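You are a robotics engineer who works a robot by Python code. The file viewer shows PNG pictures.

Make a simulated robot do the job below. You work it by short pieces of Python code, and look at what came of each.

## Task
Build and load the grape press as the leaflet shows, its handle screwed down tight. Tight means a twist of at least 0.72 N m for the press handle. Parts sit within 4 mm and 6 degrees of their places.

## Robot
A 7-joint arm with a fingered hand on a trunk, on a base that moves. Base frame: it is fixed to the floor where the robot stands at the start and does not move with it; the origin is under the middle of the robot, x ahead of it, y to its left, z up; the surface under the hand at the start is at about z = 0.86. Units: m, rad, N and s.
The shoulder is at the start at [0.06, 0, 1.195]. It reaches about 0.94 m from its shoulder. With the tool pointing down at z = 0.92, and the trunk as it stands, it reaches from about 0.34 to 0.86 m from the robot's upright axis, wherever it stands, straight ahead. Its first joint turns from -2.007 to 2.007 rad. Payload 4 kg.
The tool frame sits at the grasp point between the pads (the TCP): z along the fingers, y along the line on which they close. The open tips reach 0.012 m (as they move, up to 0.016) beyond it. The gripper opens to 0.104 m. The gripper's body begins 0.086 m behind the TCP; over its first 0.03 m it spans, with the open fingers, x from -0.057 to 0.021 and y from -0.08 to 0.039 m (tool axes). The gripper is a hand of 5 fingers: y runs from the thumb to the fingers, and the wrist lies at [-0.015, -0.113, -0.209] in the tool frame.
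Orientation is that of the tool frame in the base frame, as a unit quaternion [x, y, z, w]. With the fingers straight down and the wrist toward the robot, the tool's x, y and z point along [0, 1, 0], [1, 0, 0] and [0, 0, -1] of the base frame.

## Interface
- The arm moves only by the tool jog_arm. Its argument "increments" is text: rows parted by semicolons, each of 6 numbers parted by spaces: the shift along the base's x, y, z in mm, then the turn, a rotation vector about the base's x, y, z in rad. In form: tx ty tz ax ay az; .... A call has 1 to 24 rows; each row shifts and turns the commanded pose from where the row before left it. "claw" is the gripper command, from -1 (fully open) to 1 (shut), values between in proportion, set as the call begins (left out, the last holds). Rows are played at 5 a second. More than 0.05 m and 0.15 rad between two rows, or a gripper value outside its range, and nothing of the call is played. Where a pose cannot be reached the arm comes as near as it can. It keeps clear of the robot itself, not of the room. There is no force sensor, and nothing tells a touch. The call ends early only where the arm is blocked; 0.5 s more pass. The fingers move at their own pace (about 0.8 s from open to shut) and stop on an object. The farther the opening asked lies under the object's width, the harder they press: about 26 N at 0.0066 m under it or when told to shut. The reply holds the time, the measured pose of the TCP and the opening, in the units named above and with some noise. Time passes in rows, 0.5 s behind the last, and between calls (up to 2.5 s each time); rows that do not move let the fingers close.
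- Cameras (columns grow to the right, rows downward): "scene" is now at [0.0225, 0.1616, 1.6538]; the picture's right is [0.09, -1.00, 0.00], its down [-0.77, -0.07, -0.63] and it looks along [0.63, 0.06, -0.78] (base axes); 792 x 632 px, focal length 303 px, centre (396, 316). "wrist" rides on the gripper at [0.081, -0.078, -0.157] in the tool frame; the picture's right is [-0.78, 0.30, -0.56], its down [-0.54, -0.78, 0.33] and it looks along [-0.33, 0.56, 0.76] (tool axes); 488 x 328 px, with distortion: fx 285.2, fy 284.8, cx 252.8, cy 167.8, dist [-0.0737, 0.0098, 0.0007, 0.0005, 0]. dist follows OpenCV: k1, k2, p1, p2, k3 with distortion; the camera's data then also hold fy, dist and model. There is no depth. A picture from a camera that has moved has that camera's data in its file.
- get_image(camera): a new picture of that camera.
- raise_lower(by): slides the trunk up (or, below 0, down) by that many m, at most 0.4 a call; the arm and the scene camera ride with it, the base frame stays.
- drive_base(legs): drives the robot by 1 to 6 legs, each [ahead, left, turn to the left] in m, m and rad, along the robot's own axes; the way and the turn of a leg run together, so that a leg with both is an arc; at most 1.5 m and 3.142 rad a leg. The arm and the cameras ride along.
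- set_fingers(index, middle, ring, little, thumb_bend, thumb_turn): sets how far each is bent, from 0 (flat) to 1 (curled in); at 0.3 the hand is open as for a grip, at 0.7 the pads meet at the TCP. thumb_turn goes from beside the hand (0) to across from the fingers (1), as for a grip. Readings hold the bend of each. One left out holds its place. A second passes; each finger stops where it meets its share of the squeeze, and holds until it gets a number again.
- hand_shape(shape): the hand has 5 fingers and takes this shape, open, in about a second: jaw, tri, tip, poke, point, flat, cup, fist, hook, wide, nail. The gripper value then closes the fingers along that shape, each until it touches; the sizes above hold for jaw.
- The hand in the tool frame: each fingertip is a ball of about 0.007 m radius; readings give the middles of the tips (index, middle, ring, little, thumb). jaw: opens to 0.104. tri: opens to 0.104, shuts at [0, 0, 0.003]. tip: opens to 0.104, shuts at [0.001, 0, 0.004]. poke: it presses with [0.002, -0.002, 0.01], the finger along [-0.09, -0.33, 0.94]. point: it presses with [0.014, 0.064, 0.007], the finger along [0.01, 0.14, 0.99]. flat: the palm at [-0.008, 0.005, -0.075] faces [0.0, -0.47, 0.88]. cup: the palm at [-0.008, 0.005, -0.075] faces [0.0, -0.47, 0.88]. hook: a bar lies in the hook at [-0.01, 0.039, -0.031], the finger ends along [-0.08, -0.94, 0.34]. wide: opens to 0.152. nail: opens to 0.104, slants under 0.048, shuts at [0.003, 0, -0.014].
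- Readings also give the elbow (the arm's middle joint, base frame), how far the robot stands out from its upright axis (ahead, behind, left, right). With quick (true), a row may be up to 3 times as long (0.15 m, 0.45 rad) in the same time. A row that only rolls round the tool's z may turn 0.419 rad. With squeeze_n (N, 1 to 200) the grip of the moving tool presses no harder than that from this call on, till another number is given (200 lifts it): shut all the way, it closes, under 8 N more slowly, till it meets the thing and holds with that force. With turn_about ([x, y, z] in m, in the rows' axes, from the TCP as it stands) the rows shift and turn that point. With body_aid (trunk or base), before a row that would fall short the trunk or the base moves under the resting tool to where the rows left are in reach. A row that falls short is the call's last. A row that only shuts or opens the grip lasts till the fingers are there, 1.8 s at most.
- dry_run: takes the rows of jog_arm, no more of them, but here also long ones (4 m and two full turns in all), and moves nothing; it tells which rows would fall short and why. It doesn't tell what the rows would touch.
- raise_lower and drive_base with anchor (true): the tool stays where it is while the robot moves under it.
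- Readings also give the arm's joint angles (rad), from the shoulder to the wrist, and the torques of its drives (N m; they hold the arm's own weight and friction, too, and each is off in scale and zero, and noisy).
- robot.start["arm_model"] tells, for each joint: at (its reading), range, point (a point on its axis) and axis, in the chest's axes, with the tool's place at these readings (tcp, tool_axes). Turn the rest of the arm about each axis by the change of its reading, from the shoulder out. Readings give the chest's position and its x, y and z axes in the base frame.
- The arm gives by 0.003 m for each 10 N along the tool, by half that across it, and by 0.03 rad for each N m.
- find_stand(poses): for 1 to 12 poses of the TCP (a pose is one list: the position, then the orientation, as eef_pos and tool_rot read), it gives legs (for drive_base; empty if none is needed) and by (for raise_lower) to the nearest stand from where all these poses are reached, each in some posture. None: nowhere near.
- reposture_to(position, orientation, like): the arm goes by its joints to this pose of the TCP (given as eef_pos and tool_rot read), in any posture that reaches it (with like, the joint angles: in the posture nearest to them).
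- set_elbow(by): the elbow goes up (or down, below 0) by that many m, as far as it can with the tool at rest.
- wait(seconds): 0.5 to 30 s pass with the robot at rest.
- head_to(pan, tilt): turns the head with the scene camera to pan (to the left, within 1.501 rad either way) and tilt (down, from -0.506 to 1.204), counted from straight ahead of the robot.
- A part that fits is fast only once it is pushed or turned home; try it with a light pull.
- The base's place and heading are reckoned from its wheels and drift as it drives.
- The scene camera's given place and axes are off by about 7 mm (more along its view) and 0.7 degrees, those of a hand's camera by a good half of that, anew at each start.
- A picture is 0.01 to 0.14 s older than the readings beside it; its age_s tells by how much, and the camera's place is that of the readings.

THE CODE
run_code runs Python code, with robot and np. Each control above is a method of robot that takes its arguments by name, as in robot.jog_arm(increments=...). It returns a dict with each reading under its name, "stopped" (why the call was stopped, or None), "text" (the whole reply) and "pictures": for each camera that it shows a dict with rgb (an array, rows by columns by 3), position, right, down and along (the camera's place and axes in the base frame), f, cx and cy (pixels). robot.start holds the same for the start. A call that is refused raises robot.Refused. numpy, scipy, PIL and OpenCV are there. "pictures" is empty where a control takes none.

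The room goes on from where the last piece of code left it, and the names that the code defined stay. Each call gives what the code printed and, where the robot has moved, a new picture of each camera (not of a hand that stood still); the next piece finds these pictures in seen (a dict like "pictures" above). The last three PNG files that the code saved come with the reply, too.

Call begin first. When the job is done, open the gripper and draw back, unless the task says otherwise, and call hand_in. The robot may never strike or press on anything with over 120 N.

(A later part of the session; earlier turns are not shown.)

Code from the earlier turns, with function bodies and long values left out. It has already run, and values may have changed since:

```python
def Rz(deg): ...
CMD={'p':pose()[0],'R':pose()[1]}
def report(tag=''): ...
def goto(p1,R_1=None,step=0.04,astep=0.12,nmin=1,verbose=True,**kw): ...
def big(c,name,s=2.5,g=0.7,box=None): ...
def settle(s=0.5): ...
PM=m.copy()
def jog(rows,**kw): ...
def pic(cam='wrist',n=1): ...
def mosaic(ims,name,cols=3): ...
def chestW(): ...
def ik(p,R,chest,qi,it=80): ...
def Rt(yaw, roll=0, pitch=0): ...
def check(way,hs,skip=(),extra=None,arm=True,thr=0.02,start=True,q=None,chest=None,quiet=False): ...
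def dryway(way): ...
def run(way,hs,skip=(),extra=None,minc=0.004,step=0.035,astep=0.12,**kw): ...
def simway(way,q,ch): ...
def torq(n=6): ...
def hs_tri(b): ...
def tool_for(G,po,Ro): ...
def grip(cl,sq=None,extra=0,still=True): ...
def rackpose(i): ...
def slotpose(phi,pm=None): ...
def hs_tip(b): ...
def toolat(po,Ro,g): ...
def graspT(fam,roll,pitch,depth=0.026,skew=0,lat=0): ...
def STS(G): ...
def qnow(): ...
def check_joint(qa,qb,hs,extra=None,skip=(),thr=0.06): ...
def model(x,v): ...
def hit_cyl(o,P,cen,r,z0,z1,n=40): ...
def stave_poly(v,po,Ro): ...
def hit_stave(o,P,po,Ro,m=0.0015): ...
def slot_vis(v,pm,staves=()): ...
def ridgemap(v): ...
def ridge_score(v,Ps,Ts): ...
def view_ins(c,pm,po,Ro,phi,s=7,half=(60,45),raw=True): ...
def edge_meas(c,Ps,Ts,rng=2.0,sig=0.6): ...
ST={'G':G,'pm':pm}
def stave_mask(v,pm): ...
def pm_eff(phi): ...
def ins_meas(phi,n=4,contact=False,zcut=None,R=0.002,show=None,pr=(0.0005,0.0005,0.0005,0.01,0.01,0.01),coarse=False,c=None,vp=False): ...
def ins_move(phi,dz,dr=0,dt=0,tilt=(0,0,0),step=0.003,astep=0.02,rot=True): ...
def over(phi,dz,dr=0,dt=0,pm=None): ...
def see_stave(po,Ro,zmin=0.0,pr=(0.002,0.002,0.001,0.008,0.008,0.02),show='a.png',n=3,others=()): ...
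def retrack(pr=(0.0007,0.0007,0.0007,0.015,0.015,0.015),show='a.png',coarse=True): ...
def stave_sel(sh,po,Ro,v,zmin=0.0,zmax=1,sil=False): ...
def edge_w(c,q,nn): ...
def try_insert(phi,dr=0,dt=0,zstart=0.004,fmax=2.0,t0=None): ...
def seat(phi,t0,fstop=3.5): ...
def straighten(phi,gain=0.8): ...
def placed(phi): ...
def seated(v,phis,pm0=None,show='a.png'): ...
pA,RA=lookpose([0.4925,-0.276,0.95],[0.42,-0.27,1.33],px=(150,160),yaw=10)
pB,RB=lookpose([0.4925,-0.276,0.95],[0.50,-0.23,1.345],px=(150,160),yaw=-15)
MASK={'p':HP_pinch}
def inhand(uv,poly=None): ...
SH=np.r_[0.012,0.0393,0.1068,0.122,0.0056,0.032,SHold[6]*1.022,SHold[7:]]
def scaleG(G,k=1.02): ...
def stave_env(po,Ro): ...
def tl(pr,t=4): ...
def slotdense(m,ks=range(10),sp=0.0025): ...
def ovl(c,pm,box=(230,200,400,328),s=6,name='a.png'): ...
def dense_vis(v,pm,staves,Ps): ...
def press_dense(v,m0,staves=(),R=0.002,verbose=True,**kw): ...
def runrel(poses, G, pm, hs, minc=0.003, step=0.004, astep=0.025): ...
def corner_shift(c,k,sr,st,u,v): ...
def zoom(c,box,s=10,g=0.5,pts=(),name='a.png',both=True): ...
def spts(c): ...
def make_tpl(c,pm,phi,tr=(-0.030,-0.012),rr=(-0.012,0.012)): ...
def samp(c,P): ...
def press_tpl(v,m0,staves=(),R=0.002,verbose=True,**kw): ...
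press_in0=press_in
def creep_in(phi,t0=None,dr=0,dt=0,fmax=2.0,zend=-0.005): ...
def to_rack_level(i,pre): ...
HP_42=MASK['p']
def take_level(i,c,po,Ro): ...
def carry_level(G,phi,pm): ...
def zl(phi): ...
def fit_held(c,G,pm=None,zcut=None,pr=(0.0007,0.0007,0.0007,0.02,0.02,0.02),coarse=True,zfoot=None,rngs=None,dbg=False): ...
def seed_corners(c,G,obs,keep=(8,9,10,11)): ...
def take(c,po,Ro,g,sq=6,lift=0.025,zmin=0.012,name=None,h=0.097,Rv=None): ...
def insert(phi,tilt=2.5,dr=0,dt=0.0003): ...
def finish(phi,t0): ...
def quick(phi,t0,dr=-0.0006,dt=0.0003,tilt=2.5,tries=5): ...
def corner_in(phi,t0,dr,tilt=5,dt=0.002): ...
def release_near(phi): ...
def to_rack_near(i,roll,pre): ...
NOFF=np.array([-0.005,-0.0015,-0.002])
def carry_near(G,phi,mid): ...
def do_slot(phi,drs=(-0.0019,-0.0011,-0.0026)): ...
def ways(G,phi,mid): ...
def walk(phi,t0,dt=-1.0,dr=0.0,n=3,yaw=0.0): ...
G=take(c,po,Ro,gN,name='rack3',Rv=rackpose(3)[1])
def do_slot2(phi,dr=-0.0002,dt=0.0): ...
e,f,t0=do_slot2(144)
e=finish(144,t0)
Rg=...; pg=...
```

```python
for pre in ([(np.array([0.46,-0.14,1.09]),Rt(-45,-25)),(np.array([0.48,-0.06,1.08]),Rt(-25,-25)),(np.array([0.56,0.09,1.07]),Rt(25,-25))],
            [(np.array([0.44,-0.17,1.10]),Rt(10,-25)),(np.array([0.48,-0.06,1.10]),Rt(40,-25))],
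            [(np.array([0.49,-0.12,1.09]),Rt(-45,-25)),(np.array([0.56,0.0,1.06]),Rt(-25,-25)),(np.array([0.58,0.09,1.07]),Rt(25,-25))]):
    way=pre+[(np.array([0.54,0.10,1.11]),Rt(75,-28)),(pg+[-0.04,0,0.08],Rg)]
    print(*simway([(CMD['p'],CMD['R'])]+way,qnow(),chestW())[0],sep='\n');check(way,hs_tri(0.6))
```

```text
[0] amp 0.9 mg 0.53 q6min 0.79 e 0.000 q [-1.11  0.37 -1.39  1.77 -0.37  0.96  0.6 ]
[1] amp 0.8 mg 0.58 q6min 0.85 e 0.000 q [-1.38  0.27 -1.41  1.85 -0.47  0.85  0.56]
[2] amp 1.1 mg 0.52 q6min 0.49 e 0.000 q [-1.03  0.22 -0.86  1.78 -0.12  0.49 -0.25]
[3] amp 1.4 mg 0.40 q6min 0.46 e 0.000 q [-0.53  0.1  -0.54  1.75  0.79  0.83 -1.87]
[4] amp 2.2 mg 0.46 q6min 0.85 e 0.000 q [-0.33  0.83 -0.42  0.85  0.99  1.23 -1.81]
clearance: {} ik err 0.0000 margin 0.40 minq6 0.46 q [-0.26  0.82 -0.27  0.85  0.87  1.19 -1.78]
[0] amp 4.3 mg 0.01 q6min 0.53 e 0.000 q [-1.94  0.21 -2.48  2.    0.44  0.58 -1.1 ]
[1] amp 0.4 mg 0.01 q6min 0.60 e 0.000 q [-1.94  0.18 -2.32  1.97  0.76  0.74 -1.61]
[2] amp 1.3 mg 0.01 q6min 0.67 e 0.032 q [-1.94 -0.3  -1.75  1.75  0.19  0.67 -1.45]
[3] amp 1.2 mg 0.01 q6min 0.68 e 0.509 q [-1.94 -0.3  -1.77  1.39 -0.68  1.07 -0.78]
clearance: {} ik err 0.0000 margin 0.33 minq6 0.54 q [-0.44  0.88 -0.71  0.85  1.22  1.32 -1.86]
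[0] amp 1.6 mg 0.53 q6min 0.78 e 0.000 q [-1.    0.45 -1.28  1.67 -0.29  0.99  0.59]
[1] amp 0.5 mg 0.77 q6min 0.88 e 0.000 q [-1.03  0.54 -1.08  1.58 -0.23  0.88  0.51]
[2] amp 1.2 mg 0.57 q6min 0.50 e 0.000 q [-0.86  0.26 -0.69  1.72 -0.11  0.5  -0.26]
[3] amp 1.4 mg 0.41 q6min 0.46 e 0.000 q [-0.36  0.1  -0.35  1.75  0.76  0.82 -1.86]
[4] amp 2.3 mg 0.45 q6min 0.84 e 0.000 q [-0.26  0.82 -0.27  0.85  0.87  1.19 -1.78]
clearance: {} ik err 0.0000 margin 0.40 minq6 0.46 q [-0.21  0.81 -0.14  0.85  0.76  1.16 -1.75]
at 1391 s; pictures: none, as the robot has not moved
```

```python
pre=[(np.array([0.49,-0.12,1.09]),Rt(-45,-25)),(np.array([0.56,0.0,1.06]),Rt(-25,-25)),(np.array([0.58,0.09,1.07]),Rt(25,-25))]
gN,(c,po,Ro)=to_rack_near(4,-20,pre)
G=take(c,po,Ro,gN,name='rack4',Rv=rackpose(4)[1])
def ways108(G,mid,pm):
    p1=CMD['p']+[-0.01,0,0.012]
    way=[(p1+[-0.07,0,0.02],CMD['R'])]+[tool_for(G,np.array(p),Rz(y)) for p,y in mid]
    w2=[tool_for(G,*over(108,0.025,0.04,0,pm)),tool_for(G,*over(108,0.02,0.018,0,pm))]
    return way,w2
for mid in ([([0.56,0.09,0.975],-155),([0.50,-0.04,0.97],-215),([0.46,-0.12,0.965],-250)],):
    w,w2=ways108(G,mid,PM);print(*simway([(CMD['p'],CMD['R'])]+w+w2,qnow(),chestW())[0],sep='\n');check(w+w2,hs_tri(0.66),extra=STS(G),thr=0.04);print(dryway(w+w2))
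check([tool_for(G,*tl(over(108,0.015,0.002,0),5)),tool_for(G,*tl(over(108,0.0,0.0,0),5)),tool_for(G,*over(108,-0.022))],hs_tri(0.66),start=False,arm=False,thr=0.04)
```

```text
[0] amp 1.6 mg 0.53 q6min 0.78 e 0.000 q [-1.    0.45 -1.28  1.67 -0.29  0.99  0.59]
[1] amp 0.5 mg 0.77 q6min 0.88 e 0.000 q [-1.03  0.54 -1.08  1.58 -0.23  0.88  0.51]
[2] amp 1.2 mg 0.57 q6min 0.50 e 0.000 q [-0.86  0.26 -0.69  1.72 -0.11  0.5  -0.26]
[3] amp 1.4 mg 0.41 q6min 0.46 e 0.000 q [-0.36  0.1  -0.35  1.75  0.76  0.82 -1.86]
[4] amp 2.3 mg 0.45 q6min 0.84 e 0.000 q [-0.26  0.82 -0.27  0.85  0.87  1.19 -1.78]
clearance: {} ik err 0.0000 margin 0.40 minq6 0.46 q [-0.21  0.81 -0.14  0.85  0.76  1.16 -1.75]
 cmd [0.7118 0.2043 1.0573] err mm [0.2 1.1 0.1] deg [ 0.  -0.3 -0.3] w 0.0292 q [-0.27  0.79 -0.27  0.88  0.87  1.18 -1.79]
clearance: {} ik err 0.0000 margin 0.61 minq6 1.19 q [-0.21  0.97 -0.22  0.65  0.84  1.21 -1.74]
 cmd [0.7518 0.2043 1.0273] err mm [-0.6 -0.1  0.5] deg [ 0.  -0.3 -0.3] w 0.0292 q [-0.22  0.96 -0.26  0.67  0.88  1.21 -1.75]
  stave shift [ 0.9 -0.6  1.7] rot [ 0.9  1.  -1.4] (106, 112, 0.43)
  stave shift [-0.9  0.1 -0.9] rot [-0.   0.2 -0.4] (84, 98, 0.44)
  grasp pt in tool [ 0.4 -0.2  5.6]
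grip w 0.02 [0.62, 0.62, 0.95, 0.96, 0.62, 1.0] [[9.0, 18.1, 4.2], [-9.0, 17.5, 4.5], [-24.6, -7.0, -55.2], [-36.4, -8.3, -61.8], [-0.6, -18.1, 2.9]]
grip w 0.0087 [0.67, 0.67, 1.0, 1.0, 0.66, 1.0] [[8.1, 10.3, 3.5], [-8.5, 11.7, 3.8], [-24.7, -5.9, -64.7], [-37.7, -5.8, -70.5], [-0.1, -12.3, 3.2]]
  F 0.1
  t 1416.9 G [33.5 -1.2 95.4] gp [-0.5 -2.3  7.7] rot vs grasp [-1.8 -0.5  0.9] (108, 127, 0.47) w 0.0087
[0] amp 2.9 mg 0.74 q6min 1.07 e 0.000 q [-0.31  0.69 -0.27  1.14  0.9   1.07 -1.9 ]
[1] amp 1.6 mg 0.57 q6min 0.54 e 0.000 q [-1.11  0.25 -1.    1.75  0.14  0.54 -0.46]
[2] amp 1.2 mg 0.57 q6min 0.55 e 0.000 q [-1.26  0.61 -1.51  1.74  0.03  0.9   0.38]
[3] amp 0.6 mg 0.71 q6min 0.93 e 0.000 q [-0.99  0.77 -1.54  1.65  0.11  1.17  0.63]
[4] amp 1.0 mg 0.85 q6min 1.14 e 0.000 q [-0.87  0.77 -1.51  1.64  0.11  1.14  0.61]
[5] amp 1.5 mg 0.89 q6min 1.11 e 0.000 q [-0.79  0.78 -1.47  1.62  0.12  1.11  0.58]
clearance: {'parts': (2, 'held', 0), 'st72': (19, 'index', 5), 'st144': (20, 'held', 5), 'pan': (20, 'held', 5), 'table': (21, 'held', 0), 'mash': (22, 'held', 5), 'wall': (35, 'little', 0), 'rod': (40, 'middle', 5)} ik err 0.0000 margin 0.53 minq6 0.53 q [-0.71  0.57 -1.2   1.62 -0.19  1.11  0.82]
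every row is in reach
clearance: {'st72': (6, 'index', 0), 'mash': (7, 'index', 1), 'st144': (16, 'middle', 1), 'rod': (22, 'middle', 1), 'st36': (30, 'index', 0)} 
at 1417 s; pictures: scene, wrist, a.png
```

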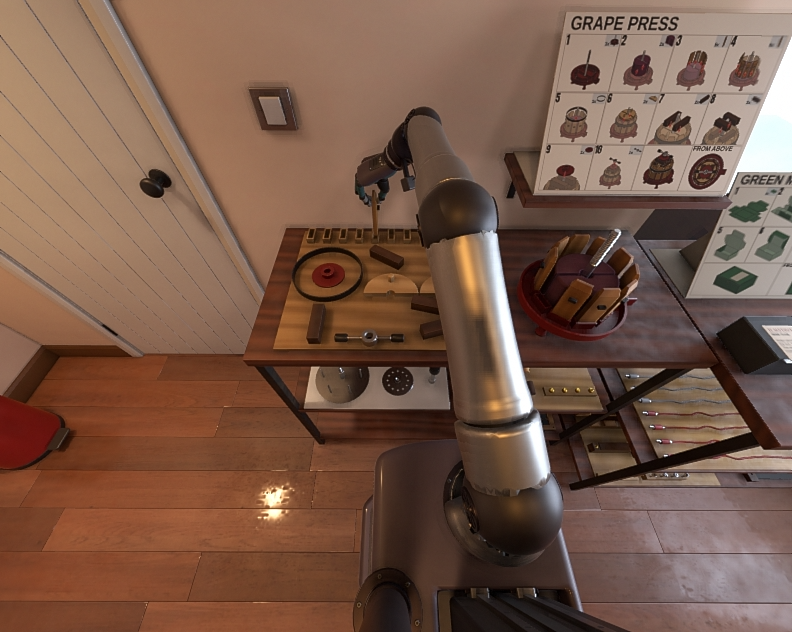

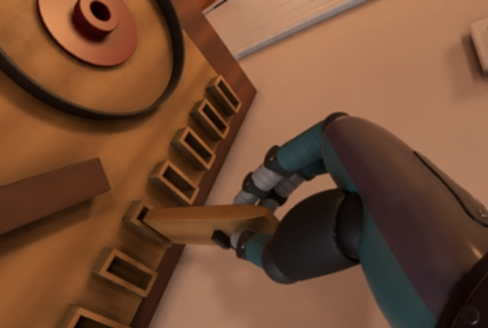

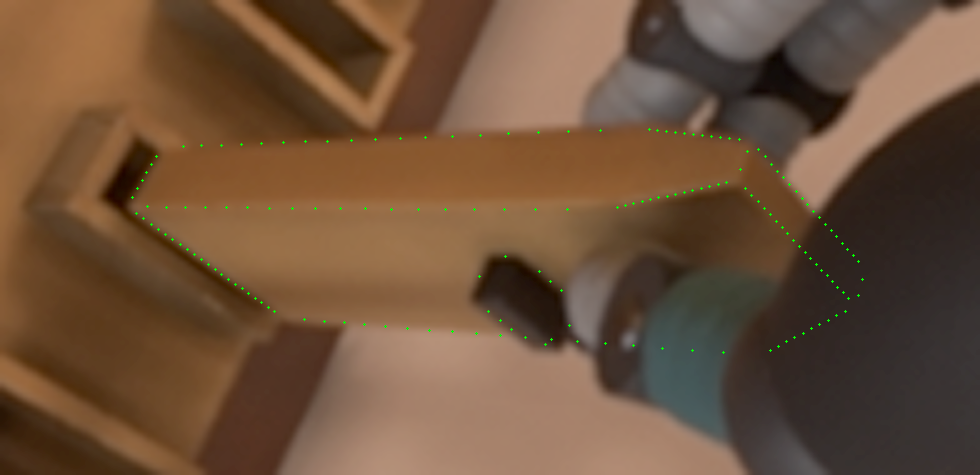

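```python
w,w2=ways108(G,mid,ST['pm'])
run([(CMD['p']+[-0.01,0,0.012],CMD['R'])],hs_tri(0.66),step=0.004)
run(w,hs_tri(0.66),extra=STS(G),step=0.016,astep=0.07)
run(w2[:1],hs_tri(0.66),extra=STS(G),step=0.007,astep=0.04);settle()
G=retrack(show=None);e,er=ins_meas(108,R=0.005,show='a.png',vp=True)
```

```text
clearance: {} ik err 0.0000 margin 0.68 minq6 1.17 q [-0.23  0.93 -0.24  0.76  0.88  1.17 -1.8 ]
 cmd [0.7417 0.2036 1.0131] err mm [0.  0.8 1.8] deg [ 0.  -0.3 -0.3] w 0.0082 q [-0.24  0.92 -0.26  0.77  0.9   1.16 -1.81]
clearance: {'parts': (8, 'held', 0)} ik err 0.0000 margin 0.53 minq6 0.53 q [-0.92  0.54 -1.27  1.65 -0.21  1.18  0.89]
 cmd [ 0.4638 -0.121   1.066 ] err mm [-0.3  2.   2.5] deg [-0.1  0.3  0. ] w 0.0082 q [-0.99  0.78 -1.55  1.64  0.12  1.18  0.62]
clearance: {} ik err 0.0000 margin 0.83 minq6 1.15 q [-0.88  0.76 -1.49  1.63  0.09  1.15  0.63]
 cmd [ 0.4612 -0.1564  1.0634] err mm [-0.4  0.6  2.5] deg [-0.3  0.5 -0.2] w 0.0082 q [-0.89  0.78 -1.52  1.63  0.12  1.16  0.6 ]
  t 1431.0 G [33.9 -1.2 95.8] gp [ 0.  -2.4  8.1] rot vs grasp [-1.8 -0.4  1.3] (105, 126, 0.41) w 0.0082
  press shift mm [1.3 0.8 0.5] yaw -0.02 n 17 / 20 med 0.21
  t 1431.0 foot r,t,z [44.5  2.6 24.7] rot [0.6 0.4 0.4] (108, 128, 0.43) G [33.9 -1.2 95.8] gp [ 0.  -2.3  8.1] press [1.3 0.8 0.5]
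at 1431 s; pictures: scene, wrist, a.png
```

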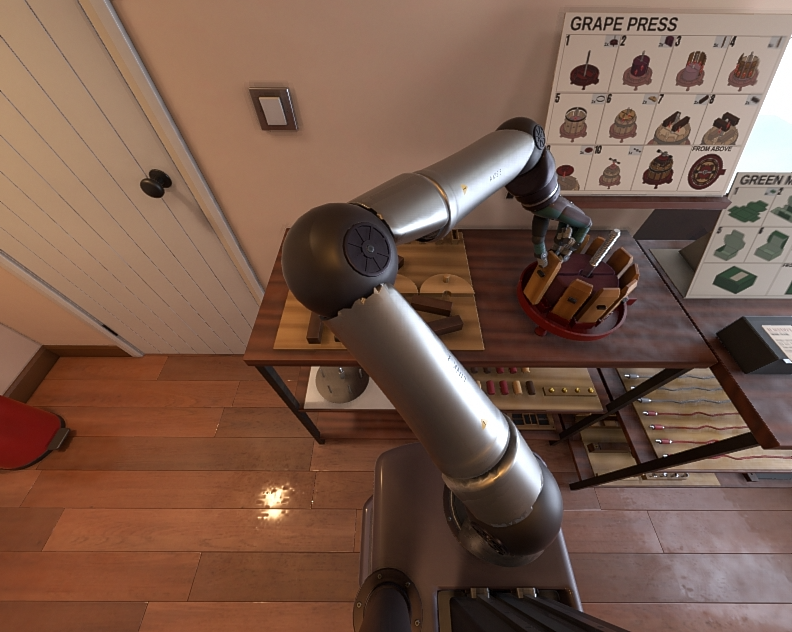

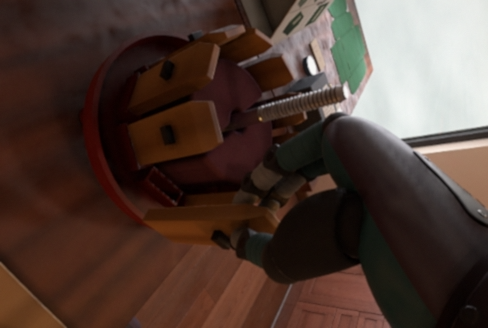

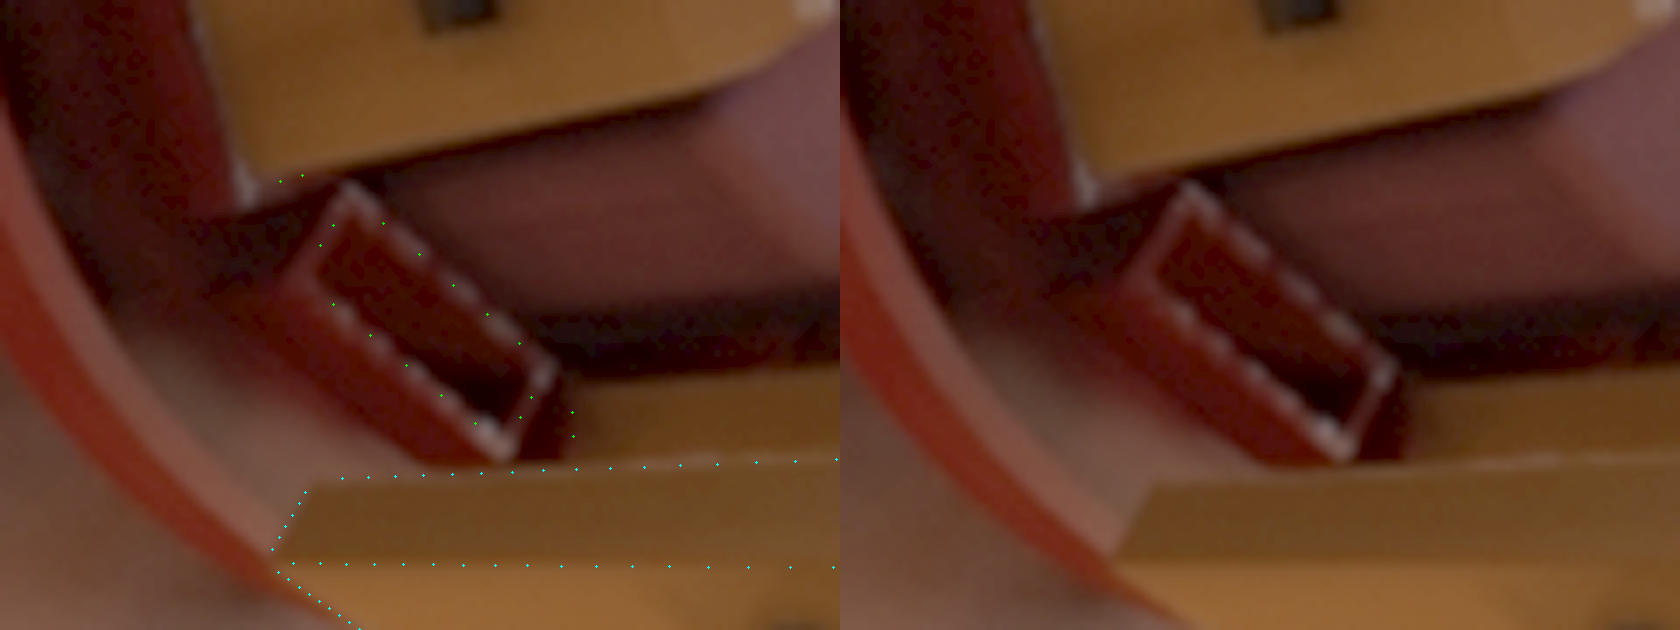

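```python
ins_move(108,0.018,0.018,0.0,tilt=(2,0,0),step=0.004);settle();e,er=ins_meas(108,R=0.003,vp=True)
ins_move(108,0.012,0.0,0.0,tilt=(3,0,0),step=0.003);settle();e,er=ins_meas(108,R=0.002,vp=True,show='a.png')
```

```text
press shift mm [1.4 2.2 0. ] yaw 0.01 n 4 / 10 med 0.12
  t 1433.6 foot r,t,z [18.1 -0.7 17.9] rot [ 1.6 -0.1 -0.8] (113, 128, 0.49) G [34.2 -1.3 95.5] gp [ 0.  -2.5  8. ] press [1.4 2.2 0. ]
  press shift mm [ 0.3  5.4 -0.3] yaw 0.01 n 5 / 13 med 0.15
  t 1435.8 foot r,t,z [-1.3 -0.2 12.3] rot [ 2.5 -0.5 -0.5] (107, 114, 0.45) G [34.2 -1.9 94.9] gp [-0.4 -2.6  7.5] press [ 0.3  5.4 -0.3]
at 1436 s; pictures: scene, wrist, a.png
```

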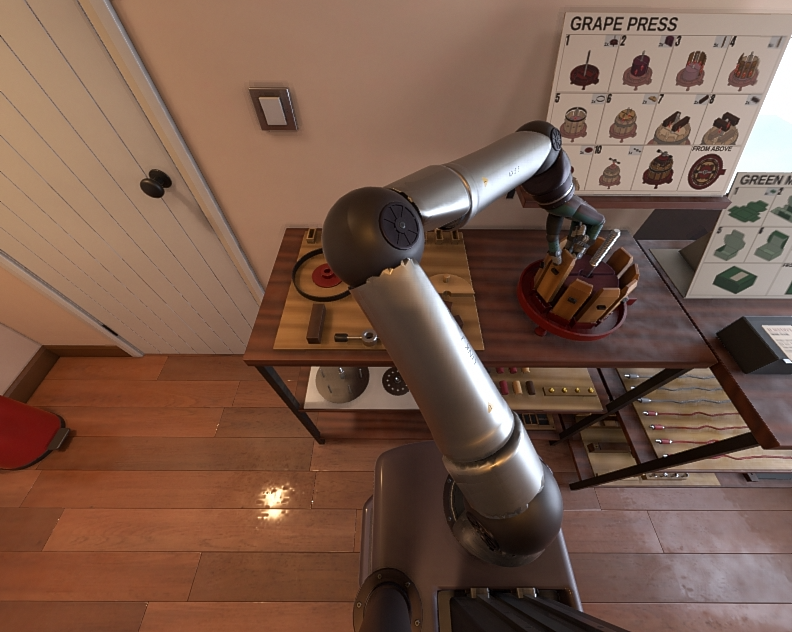

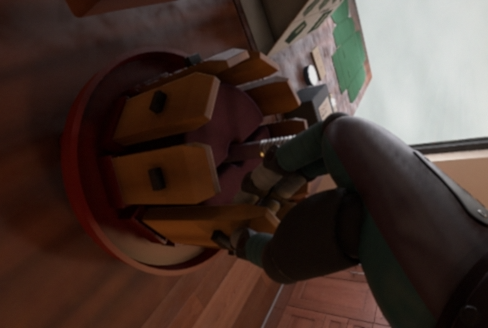

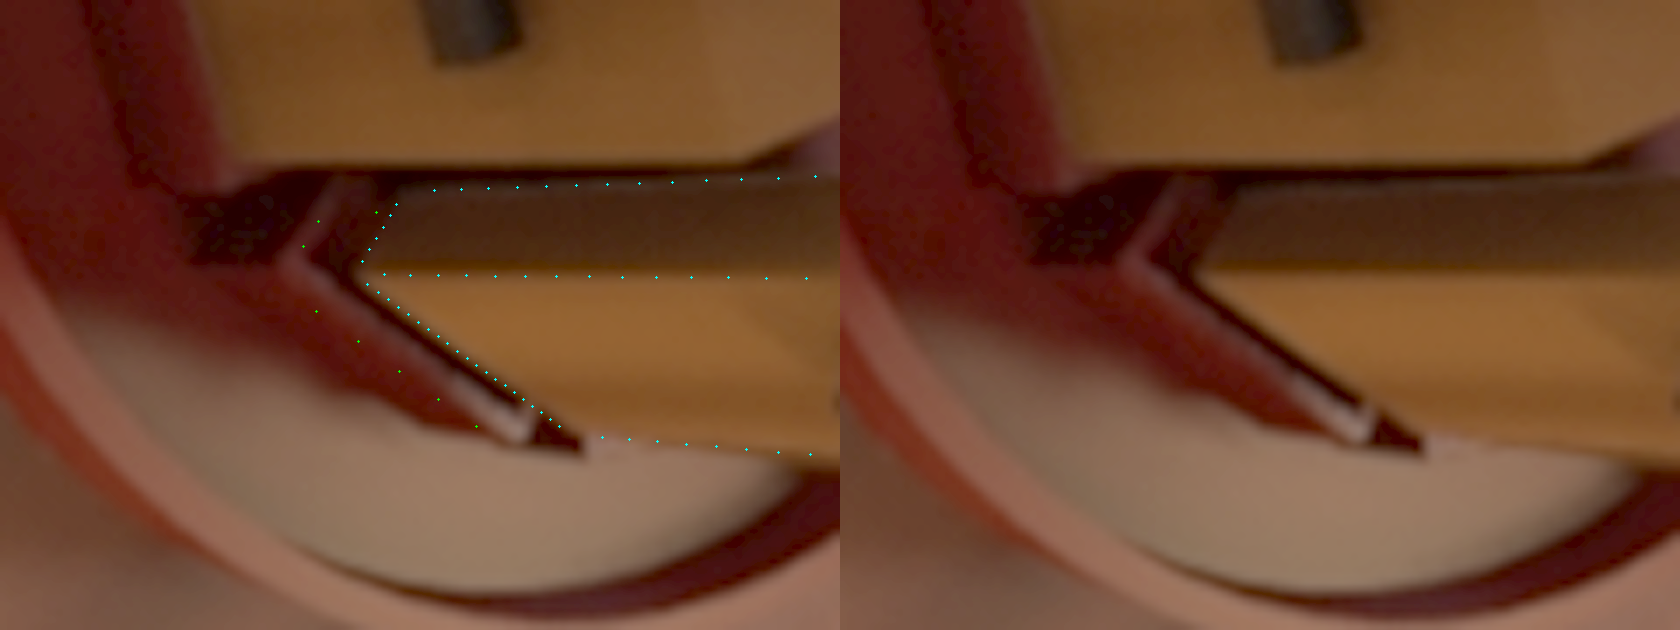

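```python
PMfix=PM.copy();PMfix[:3]+=[0.0013,0.0012,0.0003]
def press_in(v,m0,staves=(),R=0.0,free=(0,1,2,3),prior=None,verbose=True):
    return press_in0(v,PMfix.copy(),staves,R=0,free=(0,1),prior=(0.0015,0.0015,0.0008,0.004),verbose=verbose)
for k in range(3):
    e,er=ins_meas(108,vp=True,show='a.png');settle()
```

```text
press shift mm [2.2 1.6 0.3] yaw 0.0 n 4 / 12 med 0.08
  t 1435.8 foot r,t,z [ 3.   0.2 11.7] rot [ 2.4 -0.5 -0.7] (117, 126, 0.43) G [34.3 -1.9 94.8] gp [-0.4 -2.7  7.4] press [2.2 1.6 0.3]
  press shift mm [2.1 1.8 0.3] yaw 0.0 n 4 / 12 med 0.02
  t 1436.3 foot r,t,z [ 2.8  0.3 11.8] rot [ 2.4 -0.5 -0.8] (118, 126, 0.41) G [34.3 -1.9 94.8] gp [-0.4 -2.7  7.4] press [2.1 1.8 0.3]
  press shift mm [2.1 1.7 0.3] yaw 0.0 n 4 / 12 med 0.02
  t 1436.8 foot r,t,z [ 2.9  0.3 11.8] rot [ 2.5 -0.5 -0.8] (118, 126, 0.41) G [34.3 -2.  94.8] gp [-0.4 -2.7  7.4] press [2.1 1.7 0.3]
at 1437 s; pictures: scene, wrist, a.png
```

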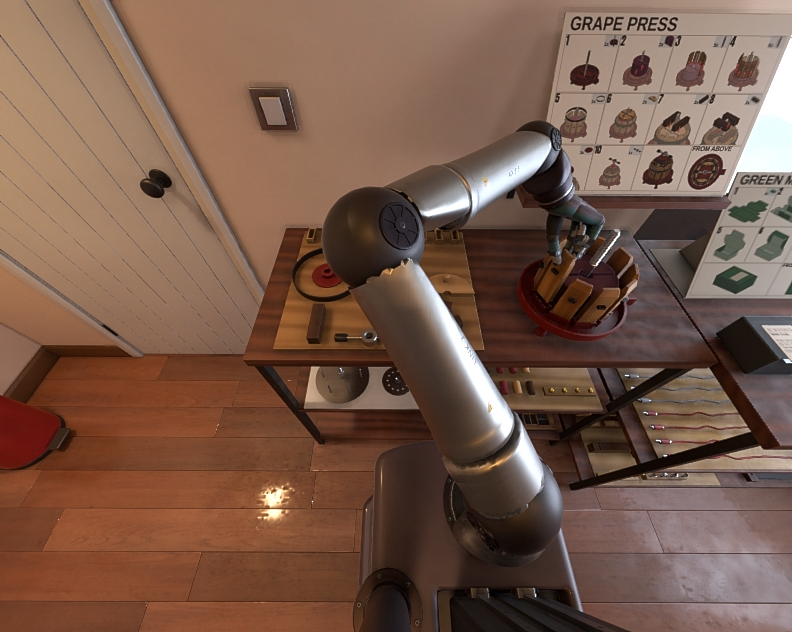

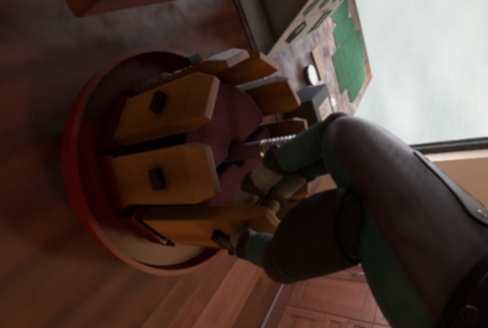

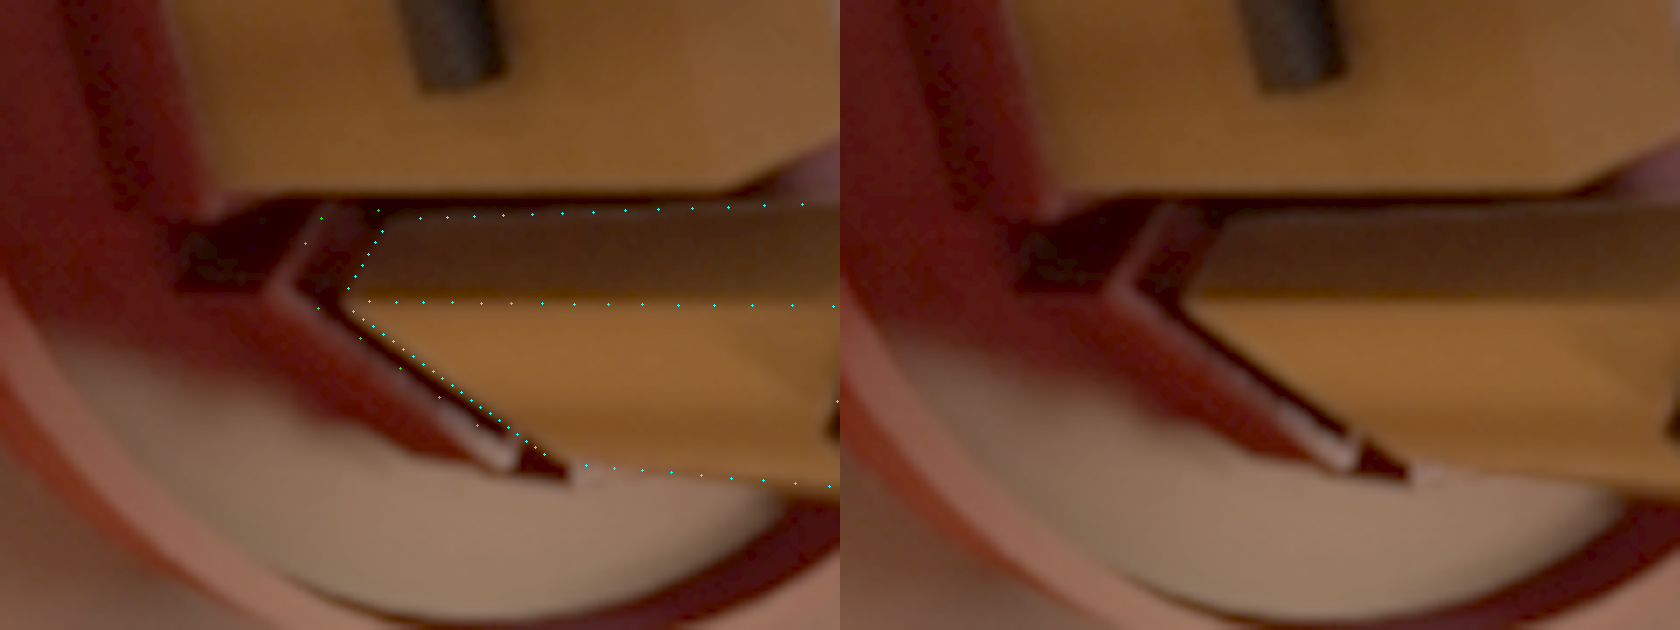

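```python
PMfix[:2]=PM[:2]+[0.0018,0.0018]
ins_move(108,0.008,0.0012,0.0,tilt=(4,0,0),step=0.002,astep=0.012);jog([np.r_[0,0,-0.5,0,0,0]]);t0=torq(3)
(e,er),z,f=corner_in(108,t0,0.0012,tilt=4,dt=0.0)
mosaic(view_ins(ST['c'],ST['pm'],ST['po'],ST['Ro'],108,s=10,half=(40,32)),'a.png',2)
```

```text
t 1440.4 foot r,t,z [-1.7  0.7  8.3] rot [3.7 0.1 0.2] (109, 116, 0.36) G [34.9 -2.  94.6] gp [-0.2 -2.7  7.3] press [3.  1.8 0.3]
  t 1441.7 foot r,t,z [ 2.9 -1.6  3.8] rot [4.2 0.  0. ] (106, 125, 0.5) G [34.6 -1.9 94.7] gp [-0.3 -2.6  7.4] press [2.3 1.1 0.3]
  t 1442.4 foot r,t,z [-0.3  1.4  4.7] rot [4.3 0.1 0.2] (108, 120, 0.43) G [34.8 -1.9 94.7] gp [-0.1 -2.7  7.4] press [1.5 2.1 0.3]
  t 1443.4 foot r,t,z [ 1.8 -1.9  3. ] rot [ 3.9 -0.2 -0.3] (102, 118, 0.47) G [34.5 -1.9 94.7] gp [-0.3 -2.6  7.4] press [1.8 1.8 0.3]
  t 1444.1 foot r,t,z [1.1 1.6 3.9] rot [ 4.  -0.  -0.3] (117, 126, 0.5) G [34.4 -2.  94.8] gp [-0.4 -2.7  7.5] press [2.2 1.9 0.3]
  contact at cmd z 0.0 F 2.3
  t 1447.0 foot r,t,z [1.2 1.8 1.3] rot [ 3.4 -0.1 -0.3] (91, 102, 0.51) G [35.  -2.1 94.4] gp [-0.7 -2.7  7.4] press [2.9 2.1 0.3]
at 1447 s; pictures: scene, wrist, a.png
```

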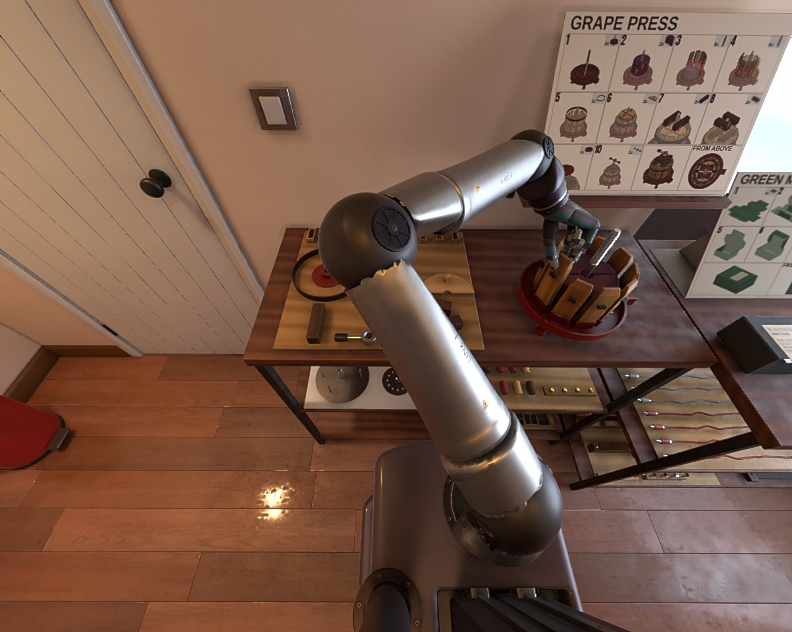

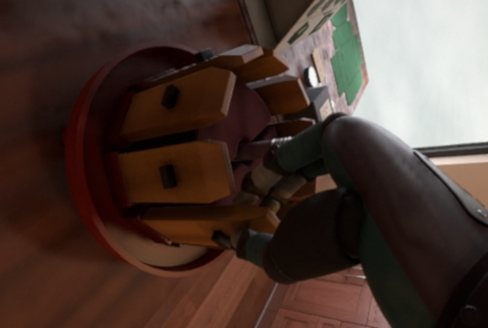

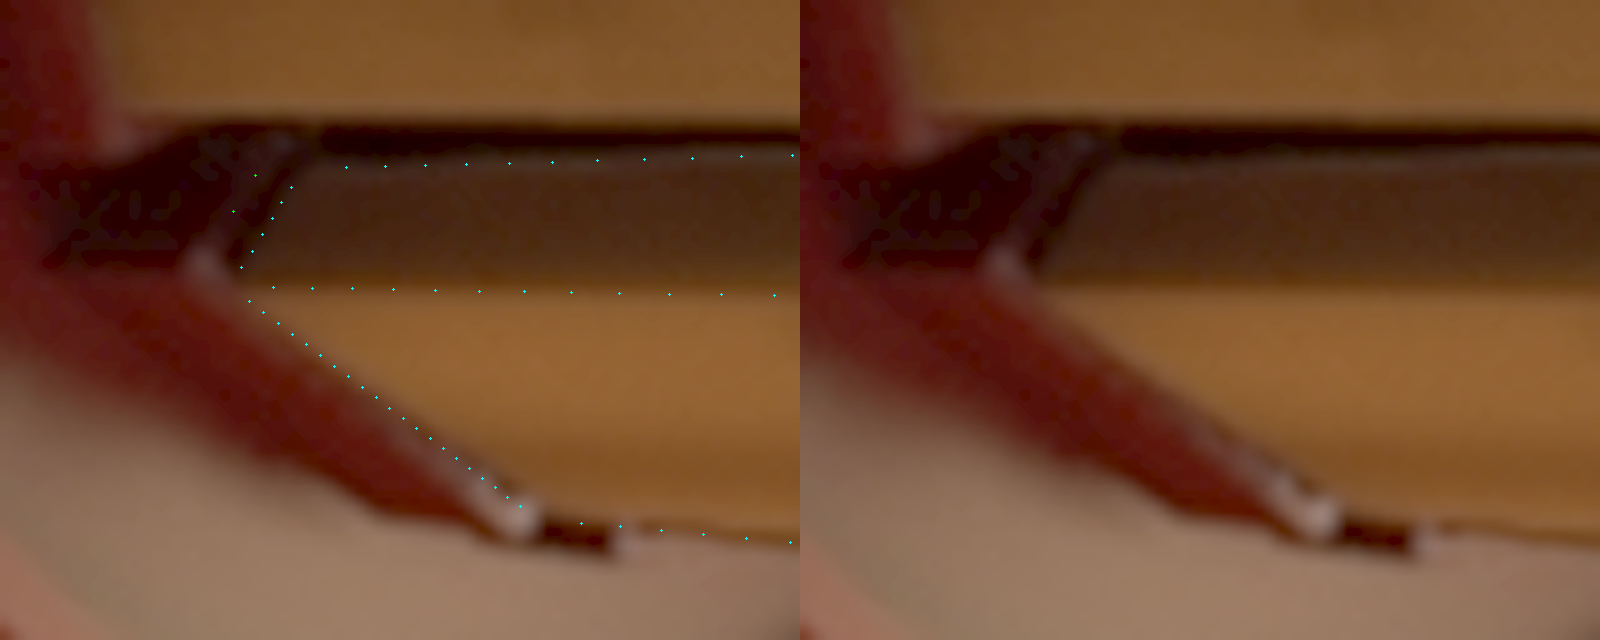

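```python
jog([np.r_[0,0,0.9,0,0,0]])
e,f=walk(108,t0,dt=-1.1,dr=-0.6,n=2)
```

```text
t 1454.2 foot r,t,z [ 1.7 -1.8 -5.8] rot [ 3.2  0.2 -0.2] (79, 95, 0.44) G [35.8 -1.4 94.5] gp [-0.2 -2.5  7.7] press [2.1 1.3 0.3]
  walk F 0.2 6
at 1454 s; pictures: scene, wrist, a.png
```

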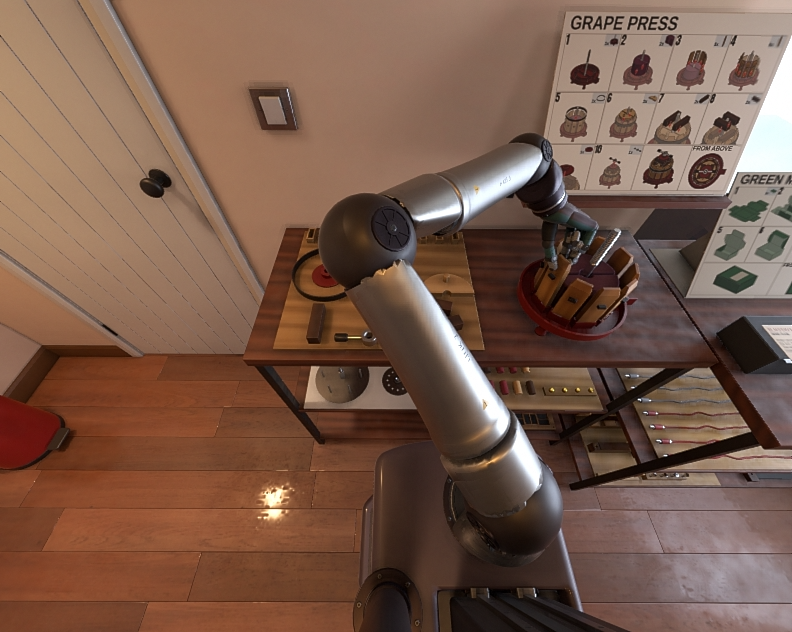

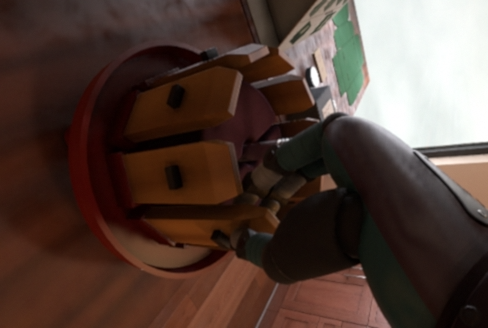

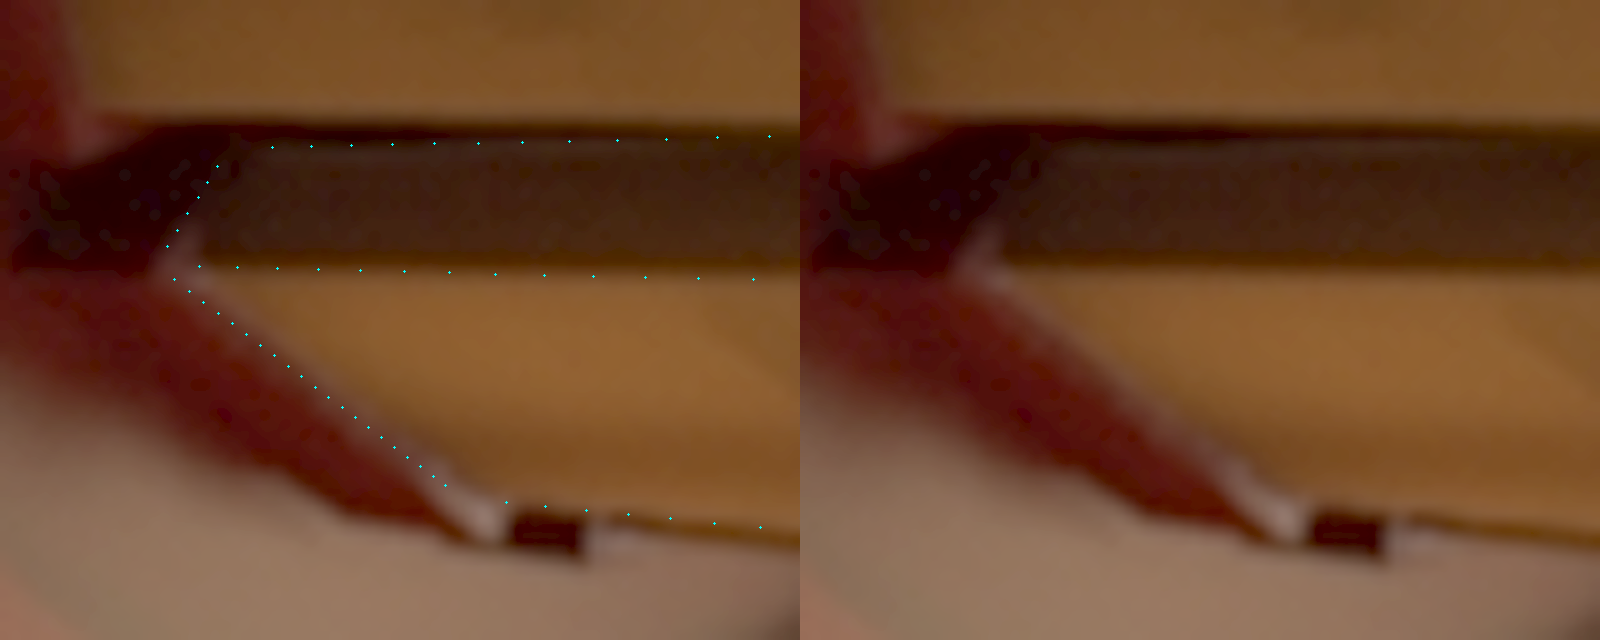

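```python
e=finish(108,t0);print(e)
if e[2]<-0.0195:
    grip(0.57);p0=CMD['p'].copy();Rs=slotpose(108)[1]
    w=[(p0+Rs.apply([0,-0.005,0.03]),CMD['R']),(p0+Rs.apply([0.015,-0.005,0.065]),CMD['R'])]
    check(w,hs_tri(0.61),thr=0.04)
    placed(108);MASK['p']=HP_42
    goto(*w[0],step=0.003,verbose=False);settle();big(pic('wrist',3),'b.png',2.5,0.6)
    goto(*w[1],step=0.006)
press_in=press_in0
```

```text
descent (mm,F,dz): [(1.5, 1.0, np.float64(0.7)), (3.0, 0.6, np.float64(1.4)), (4.5, 1.1, np.float64(3.1)), (6.0, 1.2, np.float64(0.9)), (7.5, 1.3, np.float64(2.0)), (9.0, 1.0, np.float64(2.5)), (10.5, 1.0, np.float64(2.7)), (12.0, 1.2, np.float64(2.2)), (13.5, 1.6, np.float64(2.5)), (15.0, 1.7, np.float64(1.9)), (16.5, 1.8, np.float64(2.8)), (18.0, 2.8, np.float64(3.6)), (19.5, 6.7, np.float64(3.7))]
  t 1461.6 foot r,t,z [  0.6  -0.  -19.8] rot [ 0.7 -0.6 -0.5] (77, 86, 0.39) G [35.2 -2.5 94.3] gp [-0.7 -2.6  7.5] press [1.8 1.8 0.3]
[ 0.0006 -0.     -0.0198]
grip w 0.0221 [0.62, 0.62, 0.95, 0.96, 0.62, 1.0] [[9.0, 18.0, 3.9], [-9.1, 18.1, 3.5], [-25.2, -6.6, -54.1], [-36.7, -7.8, -62.6], [0.4, -19.3, 2.8]]
clearance: {'mash': (4, 'index', 0), 'st72': (7, 'index', 1), 'rod': (21, 'middle', 0), 'st36': (23, 'index', 0), 'st144': (25, 'middle', 0)} ik err 0.0000 margin 0.84 minq6 1.02 q [-0.75  0.74 -1.42  1.53  0.06  1.17  0.58]
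 cmd [ 0.4796 -0.1816  1.0788] err mm [-2.3  1.7  0.9] deg [ 0.   0.3 -0.3] w 0.0221 q [-0.77  0.78 -1.48  1.53  0.11  1.18  0.54]
at 1469 s; pictures: scene, wrist, b.png
```

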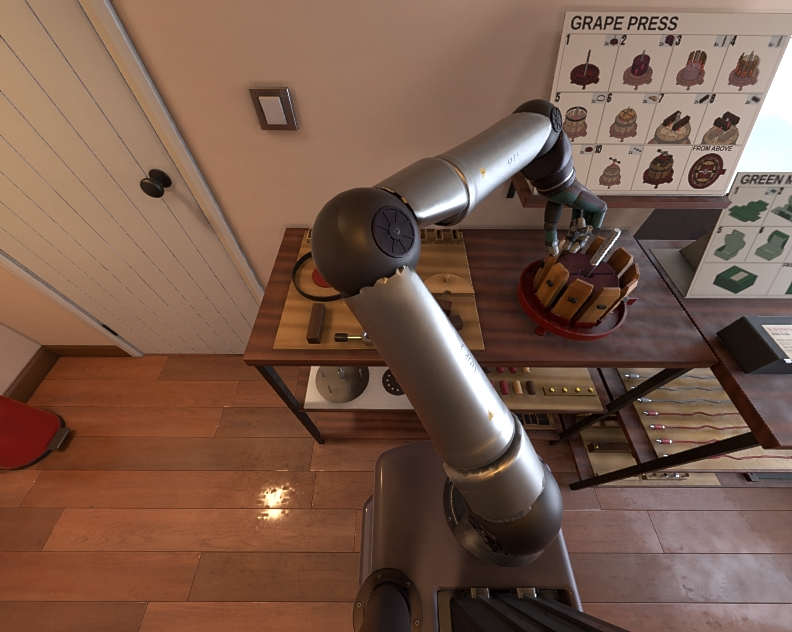

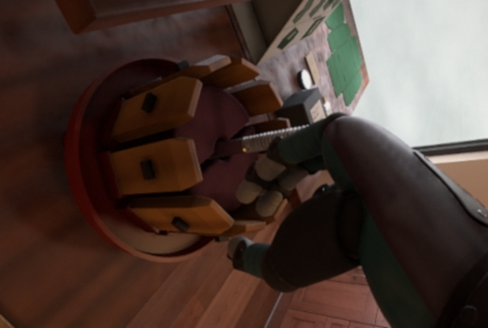

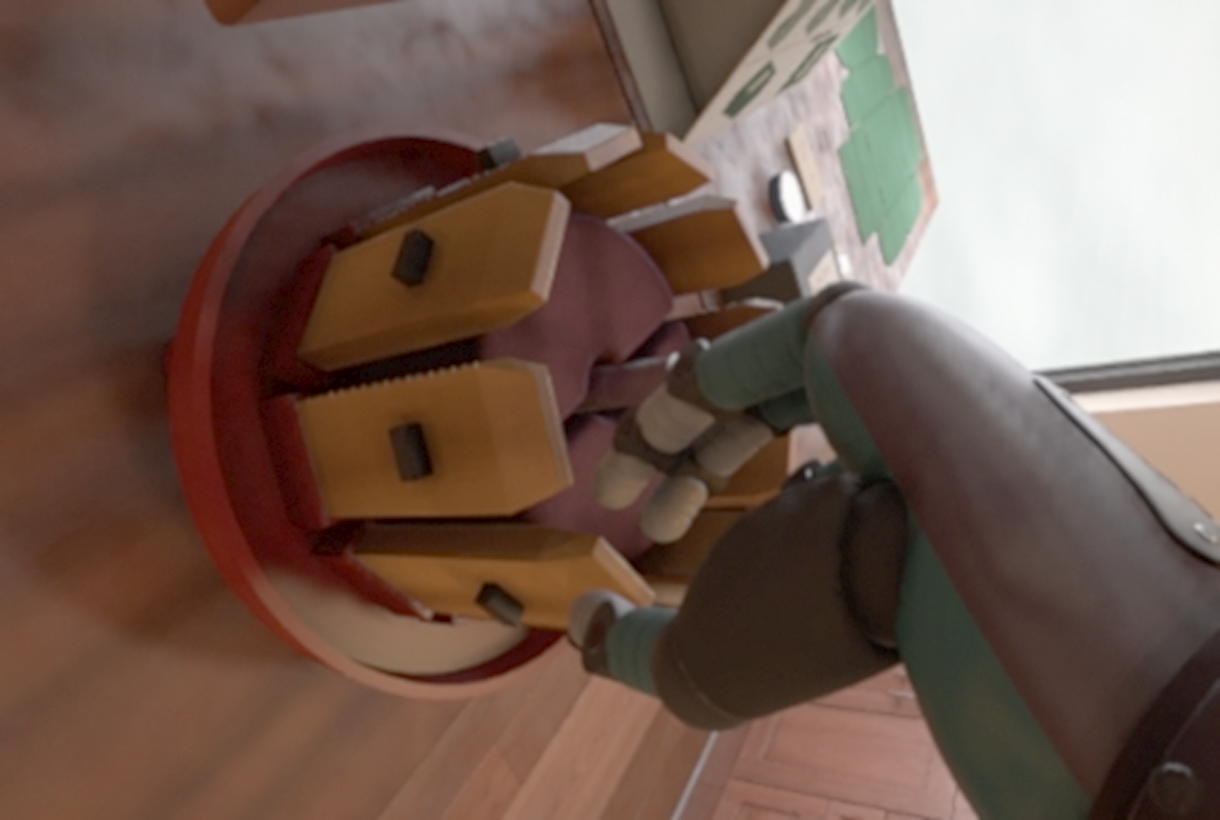

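```python
print(pA,RA.as_matrix(),pB,RB.as_matrix())
```

```text
[ 0.464  -0.3467  1.1571] [[-0.1604  0.95   -0.2679]
 [ 0.987   0.1527 -0.0494]
 [-0.006  -0.2723 -0.9622]] [ 0.4737 -0.3213  1.1757] [[ 0.2931  0.8537 -0.4305]
 [ 0.953  -0.297   0.0598]
 [-0.0768 -0.4278 -0.9006]]
at 1469 s; pictures: none, as the robot has not moved
```

```python
print(SH)
way=[(np.array([0.47,-0.13,1.12]),CMD['R']),(np.array([0.47,-0.15,1.16]),Rt(-40,-15)),(np.array([0.46,-0.25,1.17]),Rt(-15,-5,-8)),(pB,RB)]
print(*simway([(CMD['p'],CMD['R'])]+way,qnow(),chestW())[0],sep='\n');check(way,hs_tri(0.6),thr=0.05)
```

```text
[0.012  0.0393 0.1068 0.122  0.0056 0.032  0.079  0.0139 0.0064 0.0065]
[0] amp 1.1 mg 0.69 q6min 1.19 e 0.000 q [-0.92  0.75 -1.56  1.49  0.08  1.32  0.58]
[1] amp 1.1 mg 0.70 q6min 0.97 e 0.000 q [-1.24  0.38 -1.74  1.65 -0.01  0.97  0.22]
[2] amp 1.6 mg 0.27 q6min 0.75 e 0.000 q [-1.58  0.04 -2.3   1.69  0.41  0.76 -0.67]
[3] amp 2.2 mg 0.01 q6min 0.82 e 0.145 q [-1.94 -0.3  -2.27  0.98 -0.49  1.56 -0.12]
clearance: {'st108': (27, 'index', 0), 'st72': (28, 'index', 0), 'rod': (36, 'middle', 0), 'st144': (48, 'middle', 0)} ik err 0.1448 margin 0.01 minq6 0.76 q [-1.94 -0.3  -2.27  0.98 -0.49  1.56 -0.11]
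at 1469 s; pictures: none, as the robot has not moved
```

```python
run([(np.array([0.47,-0.12,1.12]),CMD['R']),(np.array([0.48,-0.06,1.14]),Rt(-45,-15))],hs_tri(0.6),step=0.015,astep=0.07)
pT,RT_=np.array([0.48,-0.08,1.15]),Rt(-5,-5,-10)
qT,e_,mg=ik(pT,RT_,chestW(),[0.2,0.1,0,1.8,0,0.7,0]);print(qT,e_,mg)
d=check_joint(qnow(),qT,hs_tri(0.6),thr=0.1);print(d)
way=[(np.array([0.46,-0.22,1.175]),Rt(-10,0,-15)),(pB,RB),(pA,RA)]
print(*simway([(pT,RT_)]+way,qT,chestW())[0],sep='\n');check([(pT,RT_)]+way,hs_tri(0.6),thr=0.05,start=False,q=qT)
```

```text
clearance: {} ik err 0.0000 margin 0.59 minq6 1.09 q [-1.36  0.43 -1.61  1.65 -0.14  1.09  0.57]
 cmd [ 0.48 -0.06  1.14] err mm [-2.   2.2  0.2] deg [-0.4  0.5 -0.8] w 0.0221 q [-1.34  0.56 -1.71  1.64  0.05  1.1   0.43]
[ 0.223  -0.188  -0.0229  1.9093  0.0939  0.6008 -0.2528] 1.9125302323305903e-17 0.12613802850683423
joint path {'st72': (60, 'little', np.float64(0.46)), 'st108': (61, 'little', np.float64(0.46)), 'ledge': (67, 'index', np.float64(0.38)), 'leaflet': (79, 'index', np.float64(0.38)), 'st36': (87, 'middle', np.float64(0.42)), 'st144': (95, 'little', np.float64(0.46)), 'mash': (97, 'middle', np.float64(0.42))} tcp box [ 0.4775 -0.0946  1.0466] [ 0.4868 -0.0581  1.15  ]
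0.0604843178293497
[0] amp 1.1 mg 0.13 q6min 0.60 e 0.000 q [ 0.24 -0.1  -0.45  1.79  0.59  0.7  -0.84]
[1] amp 1.6 mg 0.26 q6min 0.77 e 0.000 q [ 0.4   0.54 -0.51  0.89  0.29  1.55 -0.51]
[2] amp 0.8 mg 0.48 q6min 1.49 e 0.000 q [ 0.61  0.51 -0.36  0.98  0.5   1.5  -1.07]
clearance: {'rod': (44, 'index', 1)} ik err 0.0000 margin 0.13 minq6 0.60 q [ 0.67  0.5  -0.26  0.98  0.44  1.48 -1.04]
at 1471 s; pictures: scene, wrist
```

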